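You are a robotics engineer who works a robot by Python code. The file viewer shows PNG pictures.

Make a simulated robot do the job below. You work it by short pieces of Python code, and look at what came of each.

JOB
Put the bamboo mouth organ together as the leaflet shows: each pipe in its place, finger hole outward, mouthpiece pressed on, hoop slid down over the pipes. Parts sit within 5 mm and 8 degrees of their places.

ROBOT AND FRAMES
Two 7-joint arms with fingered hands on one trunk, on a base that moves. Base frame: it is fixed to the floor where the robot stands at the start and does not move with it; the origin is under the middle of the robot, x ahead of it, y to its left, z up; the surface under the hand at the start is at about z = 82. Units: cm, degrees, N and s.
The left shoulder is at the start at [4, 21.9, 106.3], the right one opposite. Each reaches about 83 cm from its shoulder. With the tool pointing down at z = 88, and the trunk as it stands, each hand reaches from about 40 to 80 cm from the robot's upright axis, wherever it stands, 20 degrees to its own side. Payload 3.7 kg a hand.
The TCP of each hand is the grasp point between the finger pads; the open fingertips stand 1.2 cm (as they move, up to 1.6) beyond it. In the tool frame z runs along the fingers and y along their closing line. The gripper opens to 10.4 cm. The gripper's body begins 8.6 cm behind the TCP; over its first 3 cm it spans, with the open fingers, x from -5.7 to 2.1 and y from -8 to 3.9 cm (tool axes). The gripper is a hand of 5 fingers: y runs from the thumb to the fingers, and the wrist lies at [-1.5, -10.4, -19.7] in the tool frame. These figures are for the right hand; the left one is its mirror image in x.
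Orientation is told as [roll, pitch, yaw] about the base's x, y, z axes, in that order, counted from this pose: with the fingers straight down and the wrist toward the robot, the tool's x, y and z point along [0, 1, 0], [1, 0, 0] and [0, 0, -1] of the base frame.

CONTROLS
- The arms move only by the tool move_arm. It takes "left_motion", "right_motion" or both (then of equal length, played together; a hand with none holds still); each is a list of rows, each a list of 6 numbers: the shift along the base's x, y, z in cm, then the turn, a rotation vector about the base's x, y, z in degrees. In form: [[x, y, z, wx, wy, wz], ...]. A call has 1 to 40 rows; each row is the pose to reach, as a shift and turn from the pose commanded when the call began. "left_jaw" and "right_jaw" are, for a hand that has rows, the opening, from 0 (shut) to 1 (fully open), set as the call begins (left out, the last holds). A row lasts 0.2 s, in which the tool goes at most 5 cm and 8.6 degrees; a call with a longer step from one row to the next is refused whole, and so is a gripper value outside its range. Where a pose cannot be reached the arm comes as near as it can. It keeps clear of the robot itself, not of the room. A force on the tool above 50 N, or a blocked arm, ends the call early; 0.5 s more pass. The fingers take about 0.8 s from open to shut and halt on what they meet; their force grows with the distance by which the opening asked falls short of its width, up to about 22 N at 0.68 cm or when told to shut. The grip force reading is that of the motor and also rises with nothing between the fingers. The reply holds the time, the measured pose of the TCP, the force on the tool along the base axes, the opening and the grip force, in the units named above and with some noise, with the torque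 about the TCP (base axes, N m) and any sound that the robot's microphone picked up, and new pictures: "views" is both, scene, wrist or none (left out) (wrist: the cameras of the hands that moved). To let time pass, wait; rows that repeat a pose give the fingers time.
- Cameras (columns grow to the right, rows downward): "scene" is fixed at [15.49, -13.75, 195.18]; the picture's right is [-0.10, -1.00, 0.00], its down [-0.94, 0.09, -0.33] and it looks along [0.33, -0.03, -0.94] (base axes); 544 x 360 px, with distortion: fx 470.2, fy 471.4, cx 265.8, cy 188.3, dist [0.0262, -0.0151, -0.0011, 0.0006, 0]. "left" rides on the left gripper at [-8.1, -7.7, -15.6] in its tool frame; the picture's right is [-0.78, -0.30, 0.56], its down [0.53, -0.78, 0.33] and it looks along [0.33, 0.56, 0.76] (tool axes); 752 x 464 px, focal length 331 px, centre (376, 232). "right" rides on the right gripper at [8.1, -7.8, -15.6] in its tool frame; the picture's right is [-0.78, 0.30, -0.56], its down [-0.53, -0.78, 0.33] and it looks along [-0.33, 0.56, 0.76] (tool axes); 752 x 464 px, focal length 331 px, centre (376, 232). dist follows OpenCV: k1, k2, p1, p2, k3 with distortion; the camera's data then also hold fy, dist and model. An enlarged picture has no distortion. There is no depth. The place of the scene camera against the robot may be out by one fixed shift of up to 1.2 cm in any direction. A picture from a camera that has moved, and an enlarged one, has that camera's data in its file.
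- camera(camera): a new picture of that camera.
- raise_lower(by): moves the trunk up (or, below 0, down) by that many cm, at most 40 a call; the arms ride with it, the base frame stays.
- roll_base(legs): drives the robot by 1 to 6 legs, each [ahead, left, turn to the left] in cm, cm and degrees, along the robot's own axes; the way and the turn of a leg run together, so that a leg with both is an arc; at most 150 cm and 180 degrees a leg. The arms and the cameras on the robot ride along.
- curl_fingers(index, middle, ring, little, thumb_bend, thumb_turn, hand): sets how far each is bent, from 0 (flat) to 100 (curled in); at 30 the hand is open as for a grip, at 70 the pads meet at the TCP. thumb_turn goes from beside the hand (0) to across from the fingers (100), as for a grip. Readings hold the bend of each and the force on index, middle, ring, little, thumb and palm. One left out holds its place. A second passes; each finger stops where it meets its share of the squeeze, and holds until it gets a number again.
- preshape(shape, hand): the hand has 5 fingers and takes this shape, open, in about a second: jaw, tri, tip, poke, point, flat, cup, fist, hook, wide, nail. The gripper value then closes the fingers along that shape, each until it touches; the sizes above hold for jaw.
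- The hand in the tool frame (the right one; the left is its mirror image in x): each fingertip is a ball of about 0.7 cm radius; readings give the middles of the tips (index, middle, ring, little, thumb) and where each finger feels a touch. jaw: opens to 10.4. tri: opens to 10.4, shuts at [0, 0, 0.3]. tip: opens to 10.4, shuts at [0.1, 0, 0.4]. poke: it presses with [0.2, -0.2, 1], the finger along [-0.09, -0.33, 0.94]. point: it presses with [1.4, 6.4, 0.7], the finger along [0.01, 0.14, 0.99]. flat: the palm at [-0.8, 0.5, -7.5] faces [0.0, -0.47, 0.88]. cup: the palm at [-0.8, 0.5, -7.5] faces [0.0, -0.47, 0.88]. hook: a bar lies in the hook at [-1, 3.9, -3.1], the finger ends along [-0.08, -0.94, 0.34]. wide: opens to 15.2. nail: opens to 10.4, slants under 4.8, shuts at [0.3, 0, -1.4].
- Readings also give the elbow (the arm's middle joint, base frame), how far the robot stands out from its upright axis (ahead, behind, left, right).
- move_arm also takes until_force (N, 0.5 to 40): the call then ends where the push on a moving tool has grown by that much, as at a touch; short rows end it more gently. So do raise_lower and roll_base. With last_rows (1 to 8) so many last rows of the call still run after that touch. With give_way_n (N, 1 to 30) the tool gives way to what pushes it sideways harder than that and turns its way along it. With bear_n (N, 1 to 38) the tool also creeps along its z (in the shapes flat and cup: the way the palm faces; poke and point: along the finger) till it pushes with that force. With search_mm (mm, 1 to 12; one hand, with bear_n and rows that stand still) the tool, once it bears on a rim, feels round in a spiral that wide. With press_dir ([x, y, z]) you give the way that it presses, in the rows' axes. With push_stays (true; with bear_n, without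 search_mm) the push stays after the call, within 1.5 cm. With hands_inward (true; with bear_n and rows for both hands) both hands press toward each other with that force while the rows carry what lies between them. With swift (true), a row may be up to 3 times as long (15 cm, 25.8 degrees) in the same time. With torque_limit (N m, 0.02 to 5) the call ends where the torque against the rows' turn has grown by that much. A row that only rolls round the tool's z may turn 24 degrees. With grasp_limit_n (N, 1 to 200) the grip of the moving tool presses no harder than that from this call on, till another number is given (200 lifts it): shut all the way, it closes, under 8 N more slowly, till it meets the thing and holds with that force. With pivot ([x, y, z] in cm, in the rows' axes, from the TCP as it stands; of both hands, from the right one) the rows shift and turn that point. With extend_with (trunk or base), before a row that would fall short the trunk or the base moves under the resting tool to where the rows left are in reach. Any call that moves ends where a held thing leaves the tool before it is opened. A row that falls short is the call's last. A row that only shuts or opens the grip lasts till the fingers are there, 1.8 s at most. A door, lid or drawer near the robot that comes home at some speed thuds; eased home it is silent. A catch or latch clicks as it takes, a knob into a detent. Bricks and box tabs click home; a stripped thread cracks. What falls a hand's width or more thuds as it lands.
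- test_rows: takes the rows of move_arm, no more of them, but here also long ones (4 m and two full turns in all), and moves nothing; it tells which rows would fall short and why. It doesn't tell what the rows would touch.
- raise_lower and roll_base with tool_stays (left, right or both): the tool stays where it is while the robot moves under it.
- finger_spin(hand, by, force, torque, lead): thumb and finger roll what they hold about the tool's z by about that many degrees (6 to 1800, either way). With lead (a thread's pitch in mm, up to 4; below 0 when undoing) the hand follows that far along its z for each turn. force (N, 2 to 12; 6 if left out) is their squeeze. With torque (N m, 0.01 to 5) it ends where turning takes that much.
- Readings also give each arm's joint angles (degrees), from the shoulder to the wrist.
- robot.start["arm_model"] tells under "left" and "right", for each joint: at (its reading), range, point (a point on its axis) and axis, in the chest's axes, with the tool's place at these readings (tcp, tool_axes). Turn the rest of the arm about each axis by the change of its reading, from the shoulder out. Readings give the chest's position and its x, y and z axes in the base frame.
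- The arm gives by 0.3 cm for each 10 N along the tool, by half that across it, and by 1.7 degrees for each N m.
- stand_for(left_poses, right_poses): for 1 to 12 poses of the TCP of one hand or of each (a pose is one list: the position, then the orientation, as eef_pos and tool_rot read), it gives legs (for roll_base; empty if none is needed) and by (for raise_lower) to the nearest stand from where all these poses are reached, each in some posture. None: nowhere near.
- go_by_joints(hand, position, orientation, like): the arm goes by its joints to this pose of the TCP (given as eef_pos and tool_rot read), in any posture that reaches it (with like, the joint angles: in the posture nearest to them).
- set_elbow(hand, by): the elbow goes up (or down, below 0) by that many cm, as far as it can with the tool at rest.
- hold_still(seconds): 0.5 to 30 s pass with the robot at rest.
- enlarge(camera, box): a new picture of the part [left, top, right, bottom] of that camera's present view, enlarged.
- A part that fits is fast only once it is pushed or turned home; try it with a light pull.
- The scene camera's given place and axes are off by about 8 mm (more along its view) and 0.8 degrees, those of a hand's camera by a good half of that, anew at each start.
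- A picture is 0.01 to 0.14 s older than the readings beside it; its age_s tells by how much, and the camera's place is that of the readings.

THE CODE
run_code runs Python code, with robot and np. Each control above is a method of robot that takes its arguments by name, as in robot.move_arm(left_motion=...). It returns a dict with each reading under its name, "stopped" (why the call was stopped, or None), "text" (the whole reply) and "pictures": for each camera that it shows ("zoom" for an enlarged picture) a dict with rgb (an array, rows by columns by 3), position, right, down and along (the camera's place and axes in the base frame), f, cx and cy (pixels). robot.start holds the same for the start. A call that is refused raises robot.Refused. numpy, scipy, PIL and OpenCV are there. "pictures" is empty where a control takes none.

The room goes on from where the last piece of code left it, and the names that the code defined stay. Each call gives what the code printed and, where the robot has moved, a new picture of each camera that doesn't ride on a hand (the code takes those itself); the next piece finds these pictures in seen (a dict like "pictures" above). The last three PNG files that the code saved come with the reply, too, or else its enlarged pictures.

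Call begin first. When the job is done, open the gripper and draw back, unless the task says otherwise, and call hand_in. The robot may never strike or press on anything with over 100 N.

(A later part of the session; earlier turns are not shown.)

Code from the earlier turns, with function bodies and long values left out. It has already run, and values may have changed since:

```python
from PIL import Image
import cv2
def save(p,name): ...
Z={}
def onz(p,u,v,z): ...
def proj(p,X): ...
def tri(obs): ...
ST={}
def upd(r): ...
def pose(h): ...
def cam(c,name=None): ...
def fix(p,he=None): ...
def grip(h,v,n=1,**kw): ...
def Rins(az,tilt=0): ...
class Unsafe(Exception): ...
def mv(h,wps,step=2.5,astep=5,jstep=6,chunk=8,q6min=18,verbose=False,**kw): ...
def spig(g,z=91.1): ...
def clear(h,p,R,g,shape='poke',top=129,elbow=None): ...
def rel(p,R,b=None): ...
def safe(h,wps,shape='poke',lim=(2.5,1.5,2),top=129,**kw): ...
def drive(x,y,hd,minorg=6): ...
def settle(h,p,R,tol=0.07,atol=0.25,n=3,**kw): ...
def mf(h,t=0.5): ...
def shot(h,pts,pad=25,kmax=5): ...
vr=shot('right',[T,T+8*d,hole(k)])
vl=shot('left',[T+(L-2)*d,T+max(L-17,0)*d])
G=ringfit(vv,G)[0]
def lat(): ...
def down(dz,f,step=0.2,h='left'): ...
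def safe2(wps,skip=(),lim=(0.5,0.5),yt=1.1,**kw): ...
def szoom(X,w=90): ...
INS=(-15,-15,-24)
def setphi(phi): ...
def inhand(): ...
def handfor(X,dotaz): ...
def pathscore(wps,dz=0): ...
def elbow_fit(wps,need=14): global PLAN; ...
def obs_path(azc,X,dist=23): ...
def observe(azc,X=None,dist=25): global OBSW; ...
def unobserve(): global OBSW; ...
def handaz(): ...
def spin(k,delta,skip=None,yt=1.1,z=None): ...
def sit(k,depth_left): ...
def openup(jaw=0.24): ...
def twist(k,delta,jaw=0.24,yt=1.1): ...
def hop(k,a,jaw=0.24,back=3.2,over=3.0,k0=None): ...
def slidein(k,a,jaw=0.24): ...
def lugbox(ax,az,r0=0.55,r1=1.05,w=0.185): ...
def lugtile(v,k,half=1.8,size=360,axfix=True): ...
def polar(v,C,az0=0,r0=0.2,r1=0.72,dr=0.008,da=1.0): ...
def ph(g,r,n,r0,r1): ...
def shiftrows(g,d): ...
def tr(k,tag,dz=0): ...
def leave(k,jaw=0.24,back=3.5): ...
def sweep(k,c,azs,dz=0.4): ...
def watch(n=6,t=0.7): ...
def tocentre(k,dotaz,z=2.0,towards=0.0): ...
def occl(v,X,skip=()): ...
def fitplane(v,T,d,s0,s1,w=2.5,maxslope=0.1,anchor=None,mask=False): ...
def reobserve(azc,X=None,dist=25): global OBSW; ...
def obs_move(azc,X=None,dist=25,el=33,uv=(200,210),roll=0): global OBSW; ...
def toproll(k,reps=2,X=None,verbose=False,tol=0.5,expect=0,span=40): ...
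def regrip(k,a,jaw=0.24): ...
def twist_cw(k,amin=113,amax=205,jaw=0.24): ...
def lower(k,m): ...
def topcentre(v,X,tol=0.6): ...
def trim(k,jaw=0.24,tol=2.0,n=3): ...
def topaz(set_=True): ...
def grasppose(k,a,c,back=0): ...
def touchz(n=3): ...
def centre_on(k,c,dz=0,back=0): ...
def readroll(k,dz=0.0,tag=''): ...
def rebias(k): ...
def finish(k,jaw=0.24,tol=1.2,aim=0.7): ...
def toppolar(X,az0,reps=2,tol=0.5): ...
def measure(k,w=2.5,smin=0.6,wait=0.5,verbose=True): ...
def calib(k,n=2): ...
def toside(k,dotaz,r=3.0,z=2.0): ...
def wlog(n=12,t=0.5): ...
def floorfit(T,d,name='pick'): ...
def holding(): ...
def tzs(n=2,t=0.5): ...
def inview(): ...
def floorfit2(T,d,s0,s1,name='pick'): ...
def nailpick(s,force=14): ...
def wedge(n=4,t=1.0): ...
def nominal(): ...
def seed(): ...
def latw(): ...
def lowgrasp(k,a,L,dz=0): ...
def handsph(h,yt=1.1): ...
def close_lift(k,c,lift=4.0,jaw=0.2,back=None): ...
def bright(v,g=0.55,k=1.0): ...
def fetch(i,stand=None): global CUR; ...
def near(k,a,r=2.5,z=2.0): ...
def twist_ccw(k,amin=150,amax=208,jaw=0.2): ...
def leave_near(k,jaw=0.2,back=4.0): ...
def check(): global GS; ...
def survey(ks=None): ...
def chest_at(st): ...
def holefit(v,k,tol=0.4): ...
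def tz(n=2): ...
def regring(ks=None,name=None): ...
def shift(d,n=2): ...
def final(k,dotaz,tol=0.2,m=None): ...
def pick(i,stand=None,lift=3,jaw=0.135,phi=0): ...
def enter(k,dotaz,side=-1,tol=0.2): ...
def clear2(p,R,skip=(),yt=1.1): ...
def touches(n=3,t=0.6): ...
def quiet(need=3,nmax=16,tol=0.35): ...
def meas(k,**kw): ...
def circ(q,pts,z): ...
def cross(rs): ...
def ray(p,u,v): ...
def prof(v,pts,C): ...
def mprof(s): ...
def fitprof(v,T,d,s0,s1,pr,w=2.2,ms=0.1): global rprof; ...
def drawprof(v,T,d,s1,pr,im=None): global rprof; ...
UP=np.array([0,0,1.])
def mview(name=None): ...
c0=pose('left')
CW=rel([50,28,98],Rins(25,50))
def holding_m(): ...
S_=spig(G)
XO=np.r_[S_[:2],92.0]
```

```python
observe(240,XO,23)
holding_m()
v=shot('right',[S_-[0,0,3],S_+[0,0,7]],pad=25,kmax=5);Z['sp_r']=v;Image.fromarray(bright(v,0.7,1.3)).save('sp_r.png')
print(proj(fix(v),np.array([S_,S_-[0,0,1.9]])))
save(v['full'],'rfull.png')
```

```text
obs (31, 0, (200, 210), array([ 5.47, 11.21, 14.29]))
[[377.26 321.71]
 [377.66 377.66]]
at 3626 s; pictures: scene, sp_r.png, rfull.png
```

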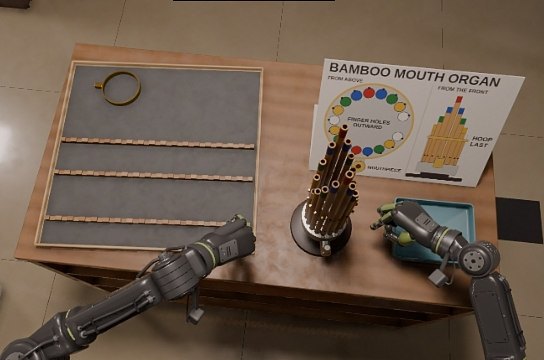

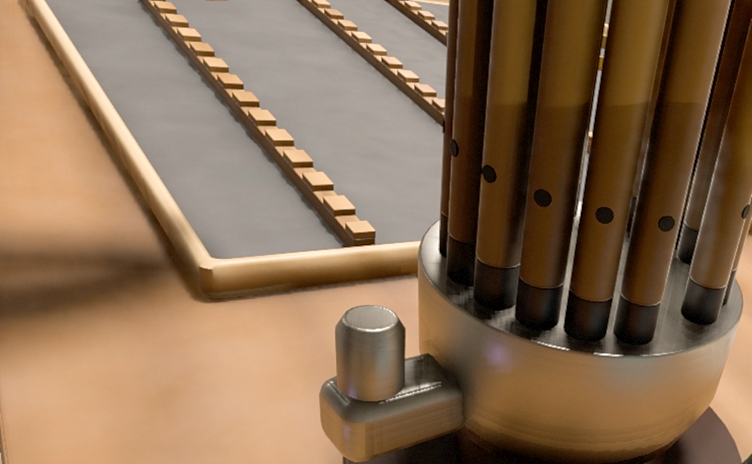

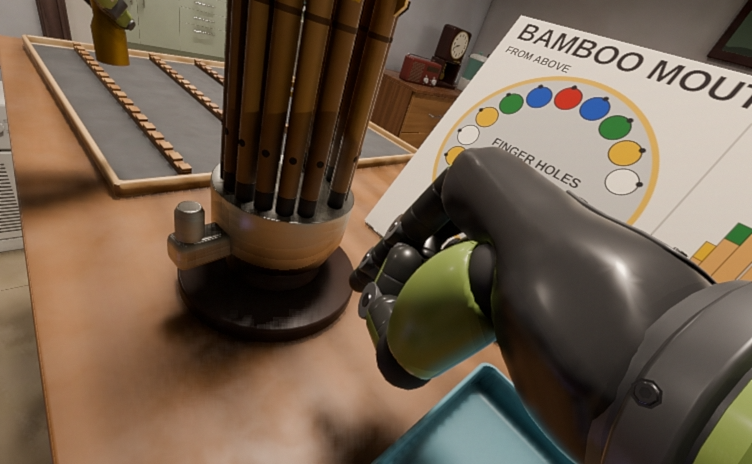

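```python
Rm=Rins(-8,50)
def tcp_for(B): return np.array(B)+[0,0,4.3]-0.38*Rm[:,2]+np.array([0.25,0,0])
pA=tcp_for([36.0,-21,93.5]);pB=tcp_for([S_[0]-1.2,S_[1]+1.5,93.0]);pC=tcp_for([S_[0],S_[1],92.6])
print(pathscore([(pA,Rm),(pB,Rm),(pC,Rm)]))
safe2([(pA,Rm),(pB,Rm),(pC,Rm)],lim=(1.0,0.5),yt=1.35,step=1.5,astep=3)
holding_m();print(settle('left',pC,Rm),ST['left_touch'],ST['left_finger forces'])
vl=shot('left',[S_-[0,0,2.5],S_+[0,0,8]],pad=25,kmax=6);vr=shot('right',[S_-[0,0,2.5],S_+[0,0,8]],pad=12,kmax=6)
Image.fromarray(bright(vl,0.7,1.3)).save('a_l.png');Image.fromarray(bright(vr,0.7,1.3)).save('a_r.png')
```

```text
28
Traceback (most recent call last):
  File "code261", line 6, in <module>
    holding_m();print(settle('left',pC,Rm),ST['left_touch'],ST['left_finger forces'])
    ~~~~~~~~~^^
  File "code259", line 3, in holding_m
    if min(f[0],f[4])<4 or not 2.3<w<3.8: raise Unsafe('grip lost? %s %s'%(f,w))
                                          ^^^^^^^^^^^^^^^^^^^^^^^^^^^^^^^^^^^^^^
Unsafe: grip lost? [2.6, 0.0, 0.0, 0.1, 1.8, 0.0] 1.17
at 3630 s; pictures: scene
```

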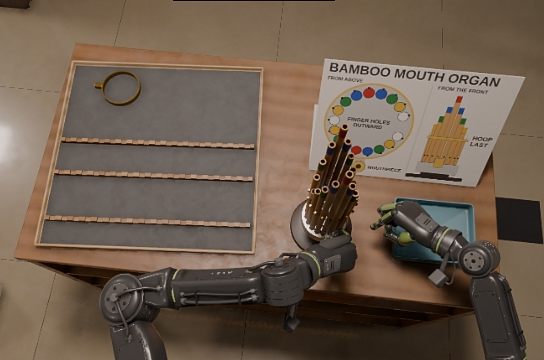

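```python
print({k:v for k,v in ST.items() if k.startswith('left')})
vl=cam('left','l0');vr=cam('right','r0')
z=szoom(np.r_[36,-22,84],w=180);save(z,'s0.png')
```

```text
{'left_eef_pos': [37.73, -29.77, 97.26], 'left_tool_rot': [40.2, -0.3, -98.3], 'left_contact_force': [0.0, 0.6, 0.4], 'left_mean force': [0.14, -0.06, -0.66], 'left_torque': [0.01, -0.03, -0.01], 'left_opening': 1.25, 'left_grasp_force': 9.4, 'left_shape': 'tip', 'left_bend': [71.0, 100.0, 100.0, 100.0, 65.0, 100.0], 'left_finger forces': [2.6, 0.0, 0.0, 0.1, 1.8, 0.0], 'left_fingertips': [[-0.22, 0.4, 0.13], [0.78, -0.16, -5.81], [2.47, -0.44, -6.65], [3.68, -0.48, -7.16], [-0.07, -0.77, 0.13]], 'left_joint angles': [80.5, 39.7, -68.0, 113.6, 56.8, -65.4, -13.9], 'left_elbow': [28.65, 10.47, 104.6], "left joints allow a turn about the tool's z of": [180.0, -140.0], 'left_touch': [[0.01, 1.15, -1.79], None, None, None, [0.28, -1.22, -2.05]]}
at 3630 s; pictures: l0.png, r0.png, s0.png
```

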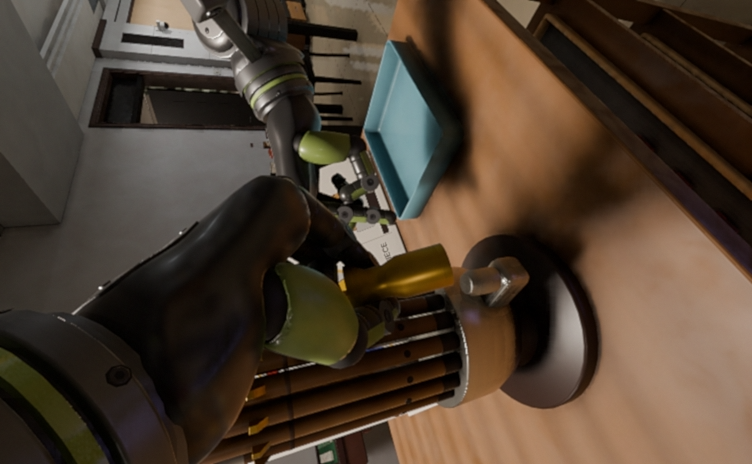

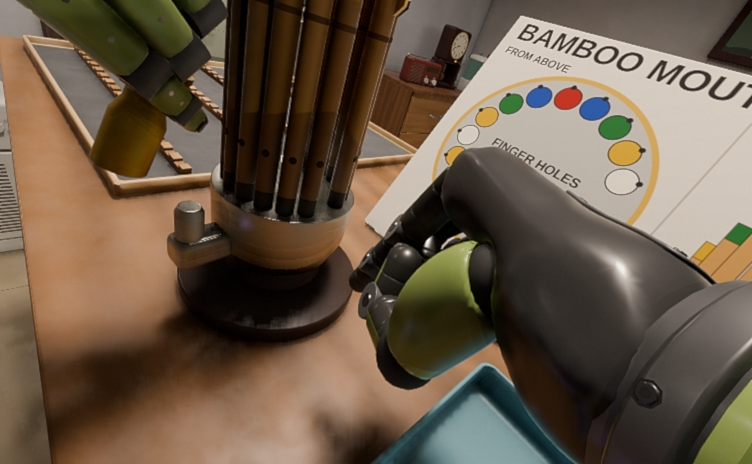

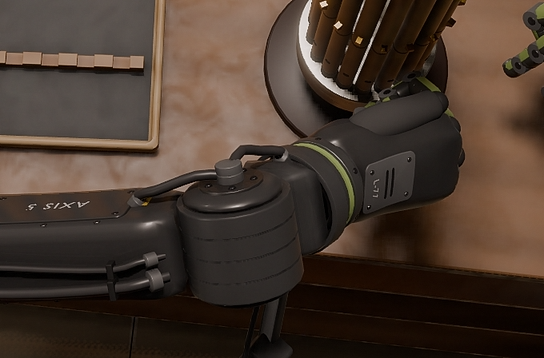

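```python
p,R=pose('left');C=p-1.9*R[:,2]
vl=shot('left',[C+[0,0,2.5],S_-[0,0,2]],pad=35,kmax=6);vr=shot('right',[C+[0,0,3],S_-[0,0,2],C-[3,0,0]],pad=12,kmax=6)
Image.fromarray(bright(vl,0.6,1.3)).save('a_l.png');Image.fromarray(bright(vr,0.6,1.3)).save('a_r.png')
r=upd(robot.hold_still(seconds=0.5));print(ST['left_touch'],ST['left_finger forces'],ST['left_opening'],ST['left_grasp_force'],ST['left_fingertips'][0],ST['left_fingertips'][4])
```

```text
[[-0.02, 1.36, -1.87], None, None, None, [0.36, -1.1, -2.01]] [1.3, 0.0, 0.1, 0.0, 0.8, 0.0] 1.08 9.7 [-0.23, 0.39, 0.23] [-0.06, -0.69, 0.07]
at 3631 s; pictures: scene, a_l.png, a_r.png
```

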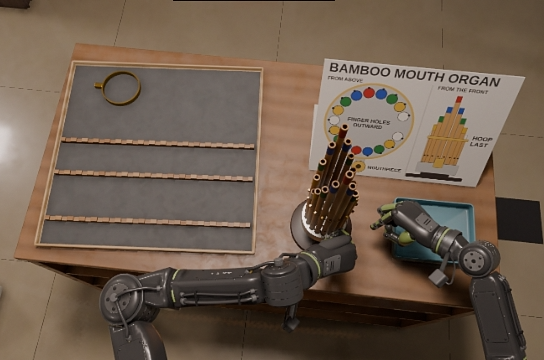

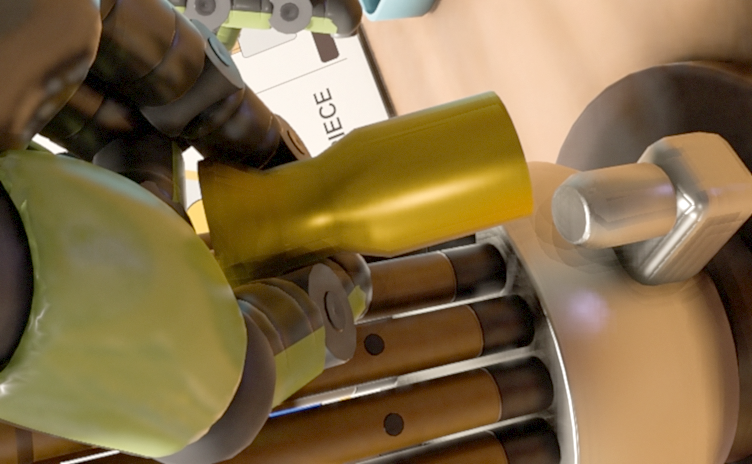

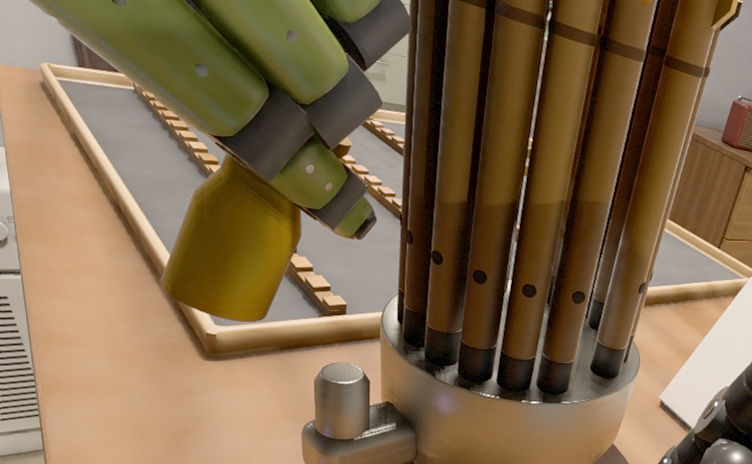

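```python
from scipy.optimize import minimize
from scipy.ndimage import gaussian_filter,map_coordinates
def gmap(v,sg):
    L=np.log(v['rgb'].astype(float)+12);gx=gaussian_filter(L,(sg,sg,0),order=(0,1,0));gy=gaussian_filter(L,(sg,sg,0),order=(1,0,0));return gx*sg,gy*sg
def cyl_edges(q,B,d,r,s0,s1,rims):
    o=q['position'];w=B-o;w=w-d*(w@d);D=np.linalg.norm(w);w/=D;n=np.cross(d,w);a=np.arccos(r/D);cur=[]
    S=np.linspace(s0,s1,14)
    for sg in(1,-1): cur.append(B+S[:,None]*d+r*(-np.cos(a)*w+sg*np.sin(a)*n))
    for s,rr,a0,a1 in rims:
        A=np.radians(np.linspace(a0,a1,14));cur.append(B+s*d+rr*(-np.cos(A)[:,None]*w+np.sin(A)[:,None]*n))
    return [proj(q,c) for c in cur]
def escore(curves,g):
    s=0
    for c in curves:
        t=np.gradient(c,axis=0);t/=np.linalg.norm(t,axis=1)[:,None]+1e-9;e=np.zeros(len(c))
        for k in range(3):
            gx=map_coordinates(g[0][...,k],[c[:,1],c[:,0]],order=1);gy=map_coordinates(g[1][...,k],[c[:,1],c[:,0]],order=1);e+=(gx*t[:,1]-gy*t[:,0])**2
        s+=np.tanh(np.sqrt(e)/0.25).mean()
    return s
def dvec(a,b): d=np.array([a,b,1.]);return d/np.linalg.norm(d)
def fit_m(vs,B,d,s1=2.6,sig=(5,2)):
    Q=[fix(v) for v in vs];x=np.r_[B,d[0]/d[2],d[1]/d[2]]
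    cv=lambda q,x:cyl_edges(q,x[:3],dvec(x[3],x[4]),1.18,0.15,s1,[(0,1.16,-70,70)])
    for sg in sig:
        g=[gmap(v,sg) for v in vs];f=lambda x:-sum(escore(cv(q,x),gg) for q,gg in zip(Q,g))
        o=minimize(f,x,method='Nelder-Mead',options=dict(initial_simplex=np.vstack([x,x+np.diag([.1,.1,.1,.04,.04])*sg/5]),xatol=2e-3,fatol=1e-3));x=o.x
    return x[:3],dvec(x[3],x[4]),round(-o.fun,2),[cv(q,x) for q in Q]
def fit_s(vs,T,sig=(4,1.8),top=True,s0=-1.6,s1=-0.55):
    Q=[fix(v) for v in vs];x=np.r_[T,0.85]
    cv=lambda q,x:cyl_edges(q,x[:3],UP,x[3],s0,s1,[(0,0.6,100,260)] if top else [])
    for sg in sig:
        g=[gmap(v,sg) for v in vs];f=lambda x:-sum(escore(cv(q,x),gg) for q,gg in zip(Q,g))
        o=minimize(f,x,method='Nelder-Mead',options=dict(initial_simplex=np.vstack([x,x+np.diag([.08,.08,.08,.04])*sg/4]),xatol=2e-3,fatol=1e-3));x=o.x
    return x[:3],x[3],round(-o.fun,2),[cv(q,x) for q in Q]
def showc(vs,cs,names=('a_l','a_r')):
    for i,v in enumerate(vs):
        im=np.ascontiguousarray(bright(v,0.65,1.3))
        for C_ in cs:
            for c in C_[i]:
                for u,w in c: cv2.circle(im,(int(round(u)),int(round(w))),1,(0,255,0),-1)
        Image.fromarray(im).save(names[i]+'.png')
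fl,fr=fix(vl),fix(vr)
Bm,e1=tri([(fl,512.5,152.5),(fr,213,298.5)]);Sh,e2=tri([(fl,371,193),(fr,248,211)]);Ts,e3=tri([(fl,571,211),(fr,341,372)])
print(Bm,e1,Sh,e2,Ts,e3)
d=(Sh-Bm)/np.linalg.norm(Sh-Bm)
Bm,dm,sc,cm=fit_m([vl,vr],Bm,d);Ts,rs,sc2,cs=fit_s([vl,vr],Ts)
print(Bm,dm,sc,np.degrees(np.arccos(dm[2])),Ts,rs,sc2);showc([vl,vr],[cm,cs])
p,R=pose('left');print('in tool',R.T@(Bm+4.9*dm-p),R.T@dm)
```

```text
[ 34.48 -28.95  94.22] [array([-1.3,  1.1]), array([-0.7,  0.9])] [ 35.41 -29.22  96.7 ] [array([-2.5,  1.7]), array([-1. ,  1.8])] [ 37.57 -29.53  91.28] [array([-2.5,  2.1]), array([-1.3,  1.7])]
[ 34.57 -29.04  94.26] [ 0.34 -0.09  0.94] 5.55 20.552806094801337 [ 37.61 -29.55  91.3 ] 0.8332323064705902 4.77
in tool [-0.15 -0.07 -2.2 ] [ 0.87  0.04 -0.49]
at 3631 s; pictures: a_l.png, a_r.png
```

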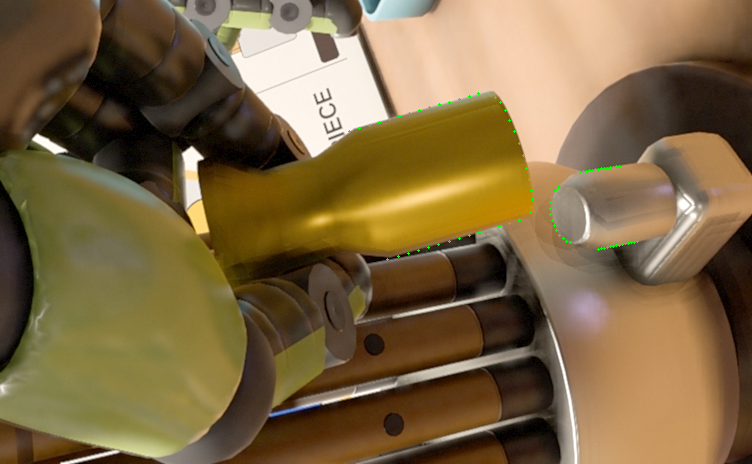

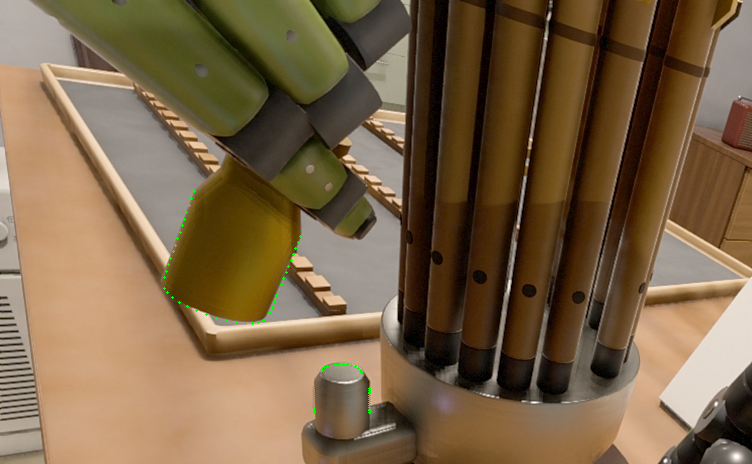

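```python
sc=fix(dict(seen['scene'],h='scene'))
for nm,(u,v_),z in [('near rim L',(37,246),84),('near rim R',(253,253),84),('bar1 L',(45,217),83.5),('bar1 R',(250,224),83.5),('bar2 R',(252,178),83.5),('far rim R',(262,69),84)]:
    print(nm,onz(sc,u,v_,z))
p,R=pose('left');print(p,R.T@(Bm-p))
```

```text
near rim L [46.53 38.52 84.  ]
near rim R [ 39.62 -12.82  84.  ]
bar1 L [53.8  37.26 83.5 ]
bar1 R [ 46.94 -12.74  83.5 ]
bar2 R [ 58.86 -14.3   83.5 ]
far rim R [ 90.31 -19.92  84.  ]
[ 37.74 -29.76  97.26] [-4.41 -0.28  0.21]
at 3631 s; pictures: none, as the robot has not moved
```

```python
p,R=pose('left');off=p-Bm;RH=R.copy()
W=[(np.array(b)+off,RH) for b in ([34.6,-26,93.5],[35.8,-20,89.5],[42,-11.5,87.2],[51.5,-6.5,86.0],[52,-6.5,83.7])]
print(pathscore(W),[np.round(clear2(w[0],w[1],yt=0.6)[0],1) for w in W],[np.round(clear('left',w[0],w[1],G,'tri'),1) for w in W])
def st(): print(np.round(pose('left')[0],2),ST['left_touch'],ST['left_finger forces'],ST['left_opening'])
safe2(W[:2],lim=(1.0,0.5),yt=0.6,step=0.7,astep=2,chunk=20);st()
```

```text
26 [np.float64(1.5), np.float64(2.9), np.float64(8.7), np.float64(14.6), np.float64(14.0)] [array([ 0.6, 15.1, 26.7]), array([ 2.2, 11.1, 25.1]), array([ 8.6,  5.8, 22.1]), array([14.9,  4.3, 19.8]), array([15.,  2., 19.])]
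[ 38.92 -20.68  92.35] [[-0.17, 1.33, -1.65], None, None, None, [0.24, -0.99, -1.87]] [2.9, 0.1, 0.0, 0.0, 2.0, 0.0] 0.61
at 3634 s; pictures: scene
```

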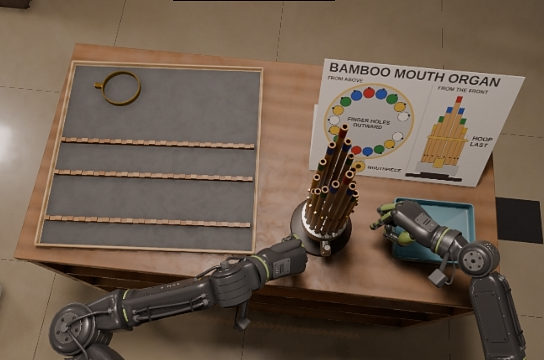

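```python
safe2(W[2:],lim=(1.0,0.5),yt=0.6,step=0.8,astep=2,chunk=32);st()
p,R=pose('left');B0=p-off
vl=shot('left',[B0-[0,0,2.5],B0+[0,0,6]],pad=35,kmax=5);Image.fromarray(bright(vl,0.7,1.3)).save('a_l.png')
```

```text
[55.34 -7.14 86.74] [[-0.16, 1.31, -1.69], None, None, None, [0.1, -0.97, -1.89]] [3.1, 0.0, 0.0, 0.0, 2.1, 0.1] 0.53
at 3641 s; pictures: scene, a_l.png
```

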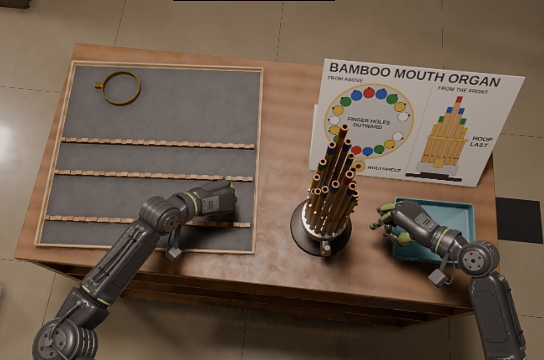

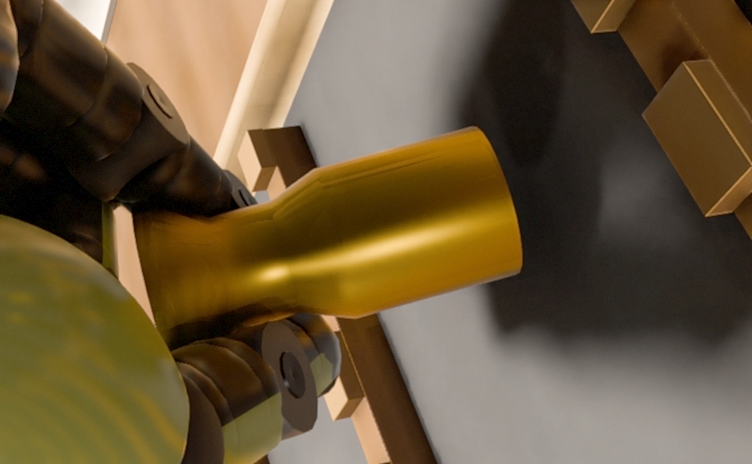

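```python
p,R=pose('left');B0=p-off
B1,d1,s1,c1=fit_m([vl],B0,dm);print(B0,B1,d1,s1)
Rn=Rins(-8,34);pn=B0+[0.5,0,-0.1]+Rn@(R.T@off)
print(pn,clear('left',pn,Rn,G,'tri'),pathscore([(pn,Rn)]))
S=handsph('left',0.6);X=pn+S[:,:3]@Rn.T;o=np.argsort(X[:,2]-S[:,3])[:6];print(np.c_[X[o],S[o,3]])
```

```text
[52.17 -6.42 83.74] [52.25 -6.79 83.59] [ 0.34 -0.11  0.93] 2.88
[54.9  -7.01 87.41] [15.05  1.32 19.92] 8
[[55.23 -6.45 87.24  0.78]
 [55.11 -7.65 87.22  0.75]
 [38.7   3.14 89.42  2.8 ]
 [54.45 -7.96 87.57  0.8 ]
 [54.5  -5.74 87.8   0.9 ]
 [53.84 -8.23 87.89  0.85]]
at 3641 s; pictures: none, as the robot has not moved
```

```python
Rn=Rins(-8,35);pn=B0+[0.5,0,-0.2]+Rn@(R.T@off)
mv('left',[(pn,Rn)],step=0.6,astep=2.0,chunk=20);st();print(ST['left_joint angles'])
p2,R2=pose('left');B2=p2-R2@(R.T@off);d2=R2@R.T@d1
vl=shot('left',[B2-[0,0,2.5],B2+[0,0,6]],pad=35,kmax=5)
B3,d3,s3,c3=fit_m([vl],B2,d2);print(B2,d2,B3,d3,s3);showc([vl],[c3])
vr=shot('right',[B2-[0,0,2.5],B2+[0,0,6]],pad=25,kmax=6);Image.fromarray(bright(vr,0.7,1.3)).save('a_r.png')
print(mf('left',1.0))
```

```text
[55.03 -7.06 87.4 ] [[-0.05, 1.26, -1.82], None, None, None, [0.23, -1.01, -1.99]] [3.0, 0.1, 0.0, 0.0, 2.1, 0.0] 0.53
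[56.9, 69.1, -62.9, 95.0, 86.3, -24.3, -76.2]
[52.73 -6.45 83.67] [ 0.09 -0.08  0.99] [52.85 -6.93 83.35] [ 0.12 -0.09  0.99] 2.86
[-0.18  0.16 -0.63]
at 3644 s; pictures: scene, a_l.png, a_r.png
```

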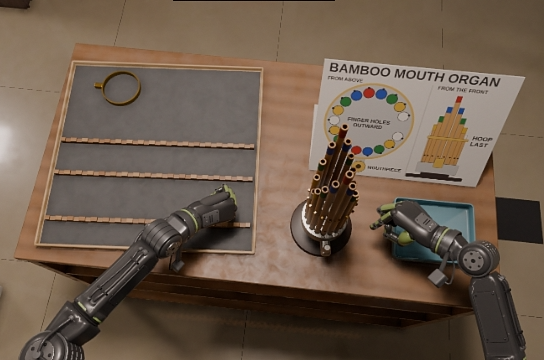

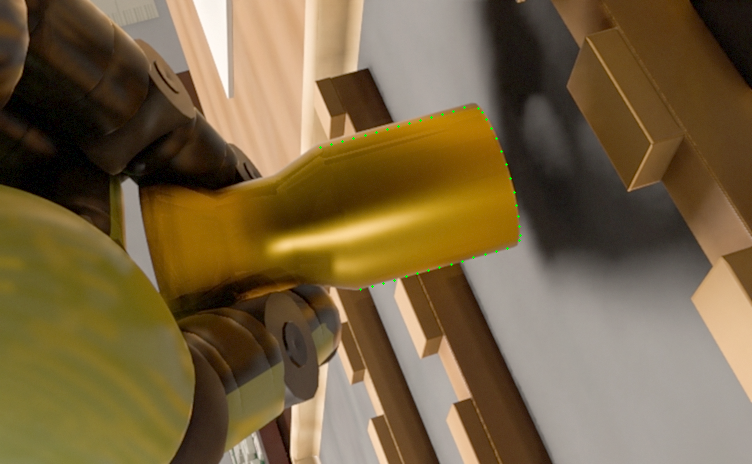

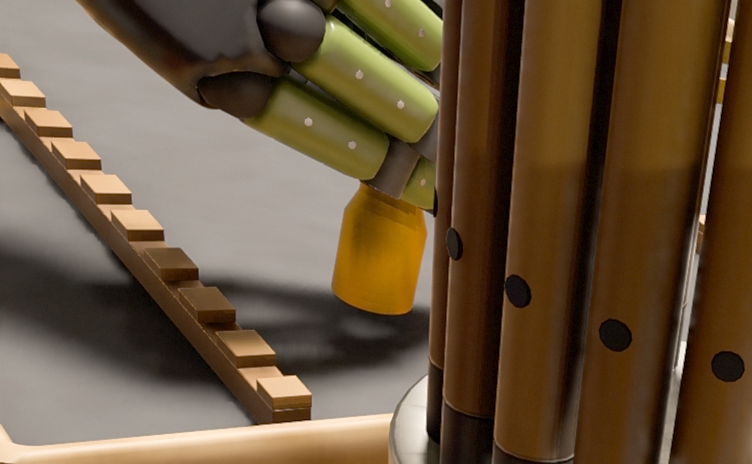

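```python
down(1.4,1.5,step=0.15);st();print(mf('left',0.5))
Bx=np.r_[B3[:2],82.35]
def mlook(B,d=UP,show=True,s1=2.6):
    vl=shot('left',[B-[0,0,1.5],B+[0,0,6]],pad=35,kmax=5);vr=shot('right',[B-[0,0,1.5],B+[0,0,6]],pad=20,kmax=6)
    B_,d_,s_,c_=fit_m([vl,vr],B,d,s1,sig=(8,4,2))
    if show: showc([vl,vr],[c_])
    print('B',B_,'tilt xy',np.round(np.degrees(d_[:2]),1),s_);return B_,d_
B4,d4=mlook(Bx)
```

```text
down 1.35 of 1.4 F [-0.1, -1.2, -0.2] stop True []
[54.98 -6.98 86.06] [[-0.41, 1.11, -1.98], [0.4, 1.57, -2.84], None, None, [-0.16, -0.76, -2.0]] [0.7, 0.4, 0.1, 0.0, 0.4, 0.1] 0.45
[-0.16  0.06  0.03]
B [52.54 -6.45 82.61] tilt xy [ 2.4 -4.5] 4.81
at 3647 s; pictures: scene, a_l.png, a_r.png
```

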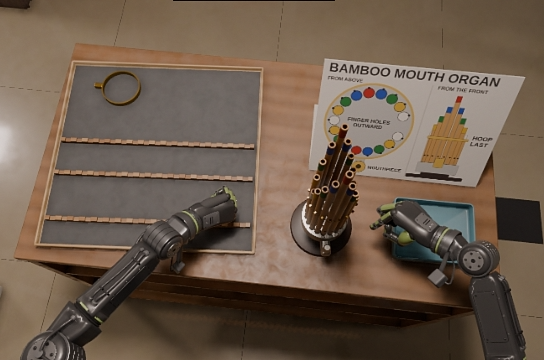

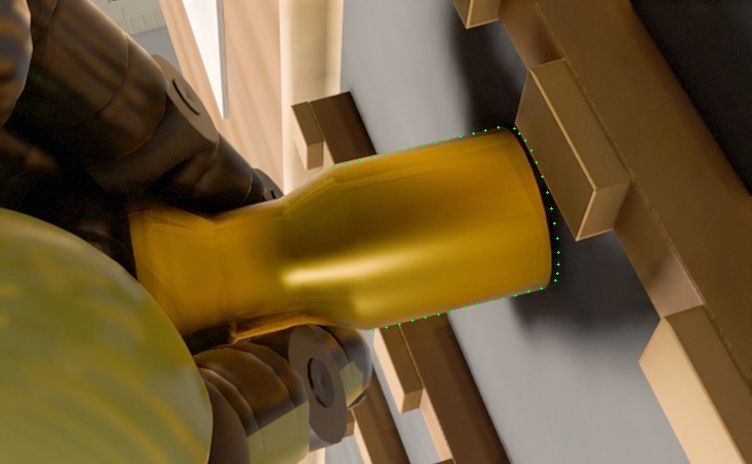

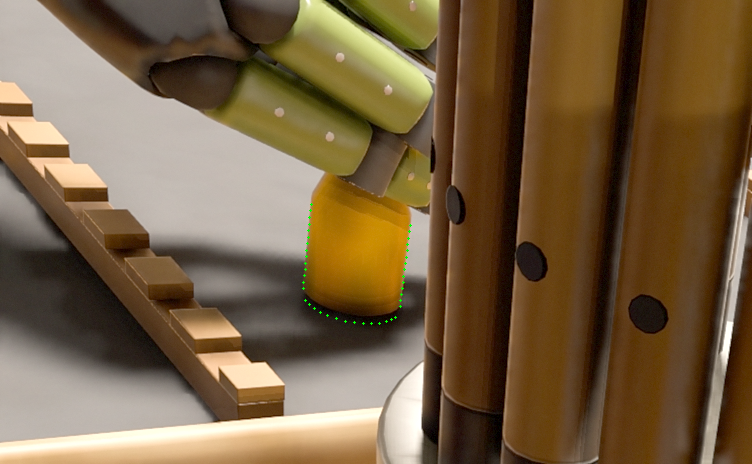

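```python
r=grip('left',0.36,n=3);st()
B4,d4=mlook(B4+[0,0,0.1])
```

```text
[54.87 -7.08 86.4 ] [None, [0.45, 0.24, -2.6], None, None, None] [0.1, 4.8, 0.0, 0.0, 0.1, 0.0] 3.88
B [52.76 -6.36 82.56] tilt xy [ 1.9 -7.1] 5.13
at 3649 s; pictures: scene, a_l.png, a_r.png
```

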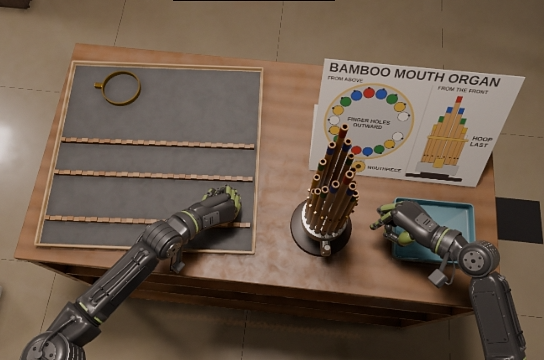

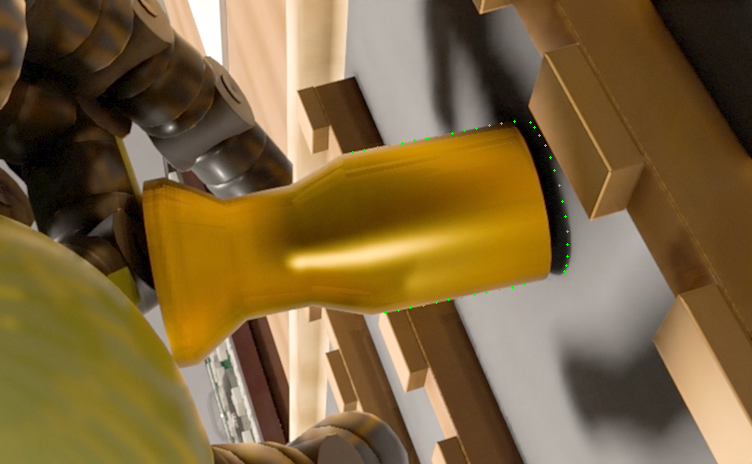

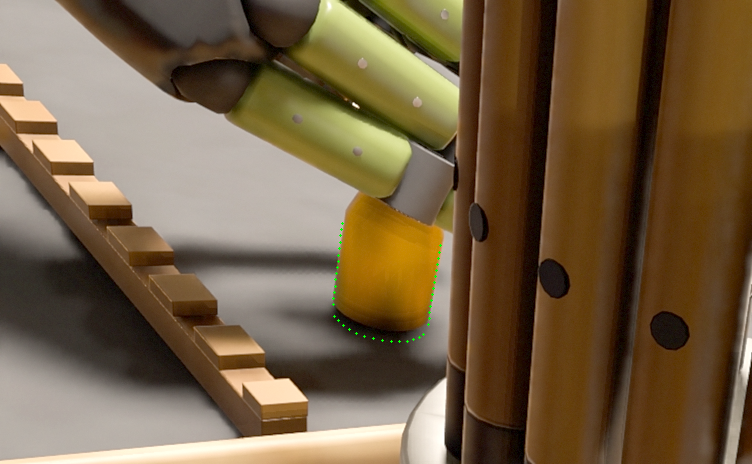

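```python
r=shift([0,0,0.9],n=8);st()
B4,d4=mlook(B4)
```

```text
[54.96 -7.03 87.11] [None, [0.45, 0.24, -2.6], None, None, None] [0.0, 0.1, 0.0, 0.1, 0.0, 0.1] 3.85
B [52.68 -6.49 82.71] tilt xy [-1.1  1.3] 5.23
at 3651 s; pictures: scene, a_l.png, a_r.png
```

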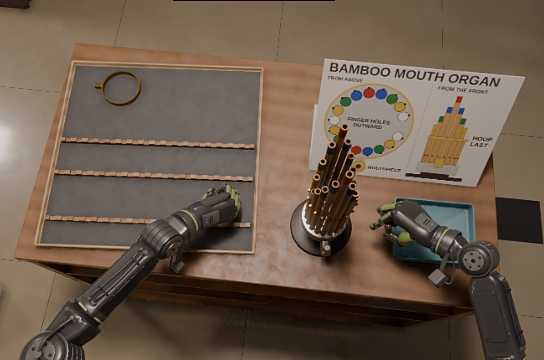

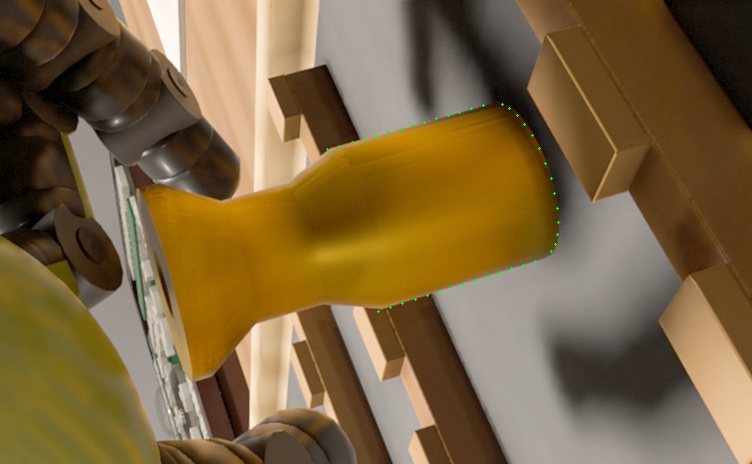

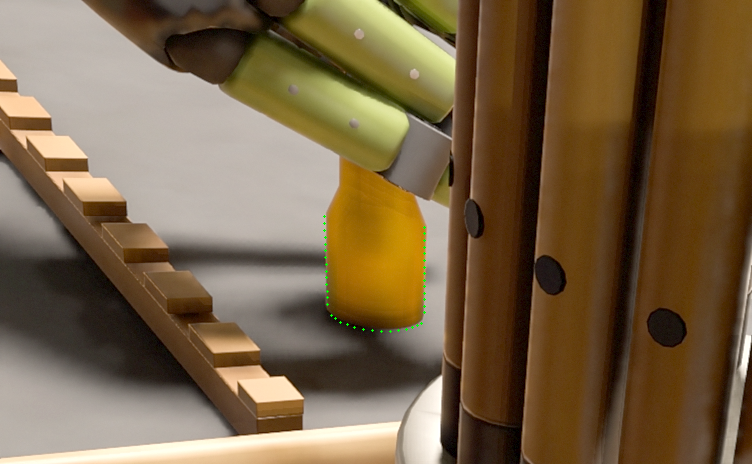

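```python
MB=np.r_[B4[:2],82.6]
p,R=pose('left')
mv('left',[(p+[0,0,2.2],R),(p+[-2.5,0.3,6],Rins(-8,45)),(np.r_[MB[:2],0]+[-2.5,0.3,93.5],Rins(-8,54))],step=1.0,astep=3,chunk=20)
r=upd(robot.preshape(shape='tri',hand='left'));SHAPE='tri'
r=grip('left',0.25,n=3);print(ST['left_fingertips'],ST['left_bend'],ST['left_opening'],ST['left_joint angles'])
r=grip('left',0.4,n=3);print(ST['left_fingertips'],ST['left_bend'],ST['left_opening'])
B4,d4=mlook(MB)
```

```text
[[-0.86, 1.93, 0.45], [0.85, 1.94, 0.41], [2.54, -0.68, -5.52], [3.57, -0.77, -6.27], [0.04, -2.14, 0.3]] [60.0, 60.0, 95.0, 96.0, 61.0, 100.0] 2.52 [68.0, 70.2, -58.4, 97.3, 95.2, -53.0, -65.2]
[[-0.85, 2.82, 0.4], [0.84, 2.79, 0.35], [2.54, -0.68, -5.52], [3.57, -0.77, -6.27], [0.04, -2.88, 0.35]] [54.0, 54.0, 95.0, 96.0, 55.0, 100.0] 4.08
B [52.6  -6.51 82.76] tilt xy [ 0.6 -0.3] 5.25
at 3658 s; pictures: scene, a_l.png, a_r.png
```

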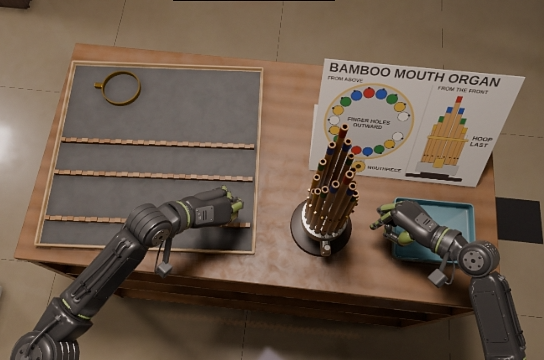

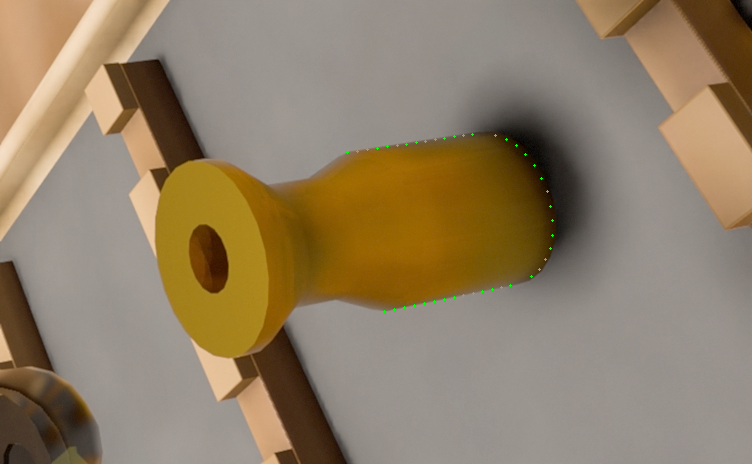

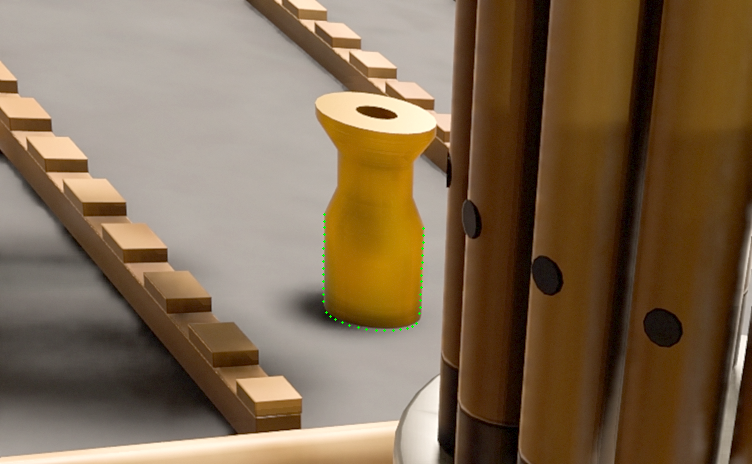

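```python
MB=np.r_[B4[:2],82.6];Rm=Rins(-8,54)
pg=MB+[0,0,3.85]-0.38*Rm[:,2]+np.array([0.12,0,0])
mv('left',[(pg-3.5*Rm[:,2],Rm),(pg,Rm)],step=0.8,astep=3,chunk=20,until_force=3);print(settle('left',pg,Rm));st()
B4,d4=mlook(MB+[0,0,0.1])
p,R=pose('left');print('neck in tool',R.T@(B4+3.85*UP-p))
vl=shot('left',[B4-[0,0,1.5],B4+[0,0,6]],pad=45,kmax=5);im=np.ascontiguousarray(bright(vl,0.65,1.3));q=fix(vl)
for t in np.array(ST['left_fingertips'])[[0,1,4]]:
    X=p+R@t;u,w=proj(q,X);rr=0.7*q['f']/((X-q['position'])@q['along']);cv2.circle(im,(int(u),int(w)),int(rr),(0,255,255),1)
Image.fromarray(im).save('tips.png')
```

```text
(array([0.06, 0.1 , 0.03]), array([ 0.52,  0.13, -0.1 ]))
[52.44 -6.58 86.73] [None, [0.45, 0.24, -2.6], None, None, None] [0.0, 0.0, 0.1, 0.0, 0.1, 0.0] 4.08
B [52.67 -6.49 82.78] tilt xy [-0.6  0.2] 5.04
neck in tool [ 0.12 -0.12  0.21]
at 3663 s; pictures: scene, a_l.png, a_r.png, tips.png
```

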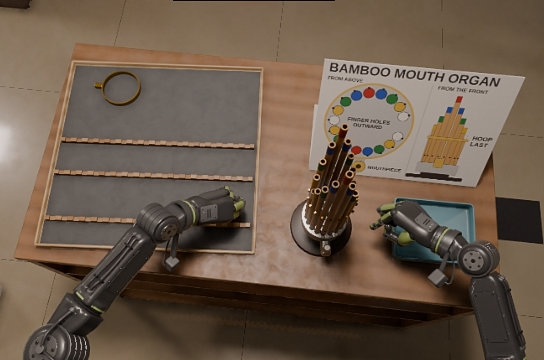

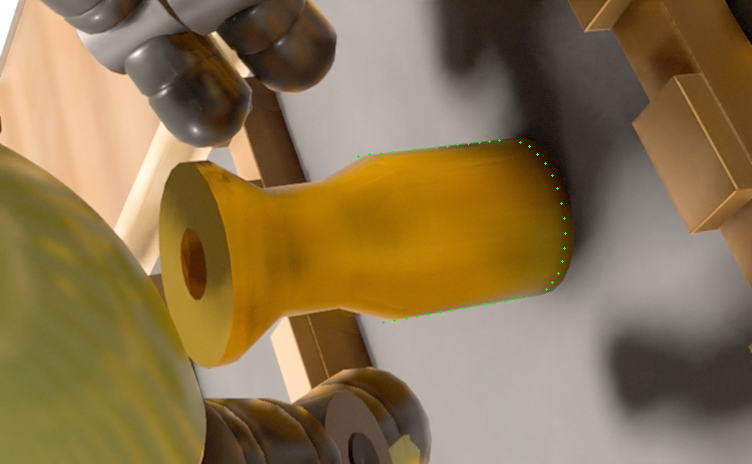

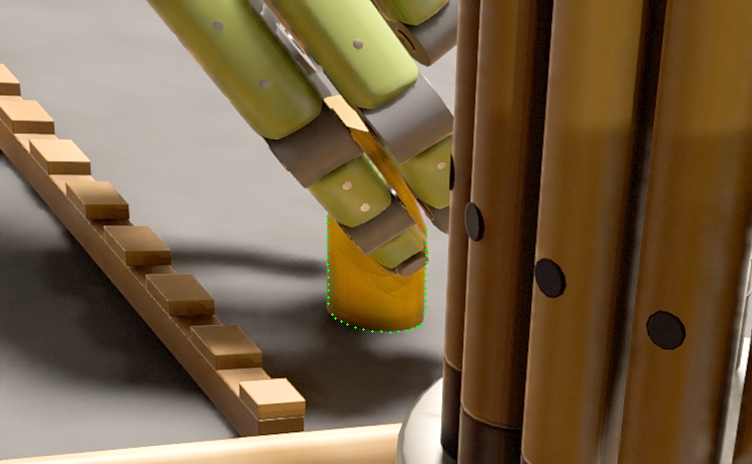

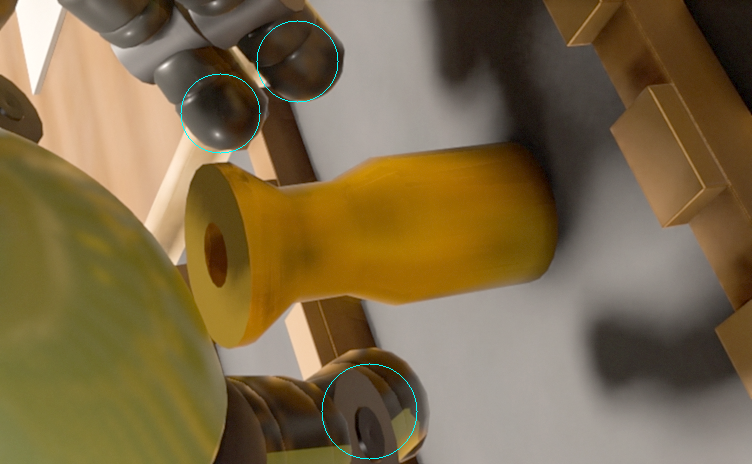

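```python
shift(-0.1*R[:,1]);r=grip('left',0.27,n=2);r=grip('left',0.0,n=4,grasp_limit_n=10);st();print(ST['left_fingertips'],mf('left'))
B5,d5=mlook(B4)
r=shift([0,0,1.0],n=4);st()
B5,d5=mlook(B5+[0,0,1.0],d5)
```

```text
[52.68 -6.45 86.79] [[-0.73, 1.02, 0.53], [0.83, 1.09, 0.0], None, None, [-0.15, -0.85, 0.3]] [5.1, 3.9, 0.1, 0.0, 9.4, 0.0] 1.41
[[-0.94, 1.37, 0.41], [0.91, 1.48, 0.24], [2.49, -0.7, -6.25], [3.61, -0.66, -6.66], [-0.04, -1.3, 0.29]] [-0.03 -0.19  0.16]
B [52.82 -6.66 82.85] tilt xy [-4.7  0.2] 4.73
[52.59 -6.3  87.83] [[-0.75, 0.98, 0.62], [0.76, 1.06, 0.12], None, None, [-0.04, -0.74, 0.29]] [4.6, 3.7, 0.0, 0.0, 9.2, 0.1] 1.36
B [52.83 -6.59 83.86] tilt xy [-3.9  0. ] 5.66
at 3668 s; pictures: scene, a_l.png, a_r.png
```

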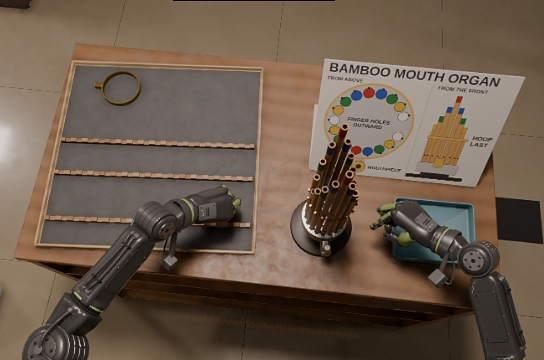

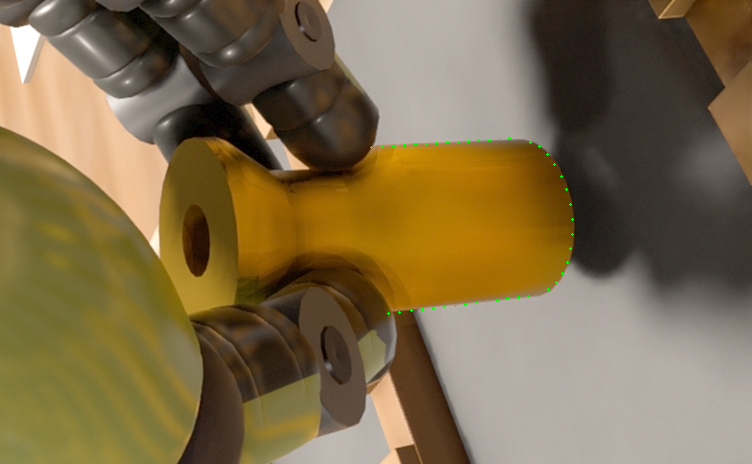

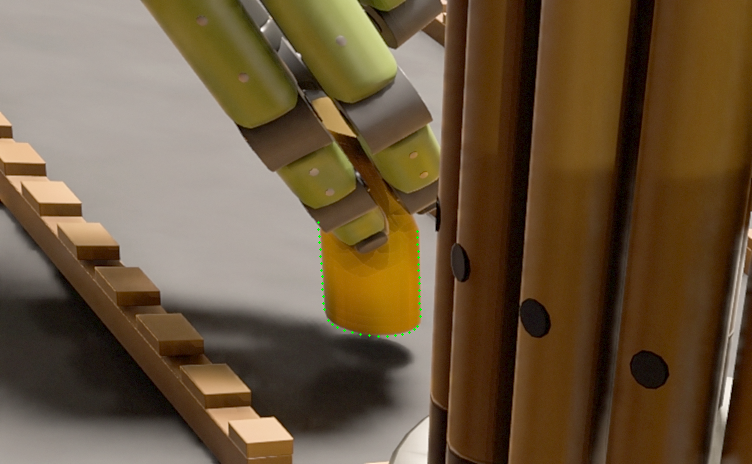

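```python
for i in range(5):
    upd(robot.move_arm(left_motion=[[0,.8,0,0,0,0],[0,1.6,0.3,0,0,0],[.6,.8,0,0,0,0],[0,0,0,0,0,0],[0,0,0,0,0,0]]))
    upd(robot.hold_still(seconds=4));st();B5,d5=mlook(B5,d5)
```

```text
[52.63 -6.31 87.81] [[-0.69, 0.91, 0.49], [0.77, 1.02, -0.03], None, None, [0.02, -0.86, 0.34]] [5.7, 3.3, 0.1, 0.1, 9.7, 0.0] 1.43
B [53.   -6.66 83.86] tilt xy [-5.2  1.8] 5.6
[52.47 -6.3  87.85] [[-0.65, 0.93, 0.46], [0.89, 0.96, 0.01], None, None, [0.04, -0.89, 0.42]] [5.8, 3.1, 0.0, 0.0, 9.5, 0.1] 1.43
B [52.91 -6.58 83.77] tilt xy [-4.9  1.5] 5.38
[52.52 -6.49 87.9 ] [[-0.7, 0.86, 0.56], [0.8, 1.0, 0.17], None, None, [0.09, -0.92, 0.23]] [5.5, 3.2, 0.0, 0.0, 9.3, 0.1] 1.37
B [52.93 -6.55 83.74] tilt xy [-5.  1.] 5.43
[52.51 -6.54 87.9 ] [[-0.71, 0.88, 0.45], [0.79, 0.89, 0.0], None, None, [-0.04, -0.91, 0.32]] [5.7, 3.2, 0.0, 0.1, 9.2, 0.1] 1.43
B [53.   -6.8  83.67] tilt xy [-5.6  3. ] 5.37
[52.5  -6.54 87.89] [[-0.65, 0.85, 0.57], [0.75, 0.89, -0.05], None, None, [-0.03, -0.91, 0.22]] [5.4, 2.8, 0.0, 0.0, 8.4, 0.0] 1.44
B [53.02 -6.68 83.66] tilt xy [-6.4  1.3] 5.39
at 3695 s; pictures: scene, a_l.png, a_r.png
```

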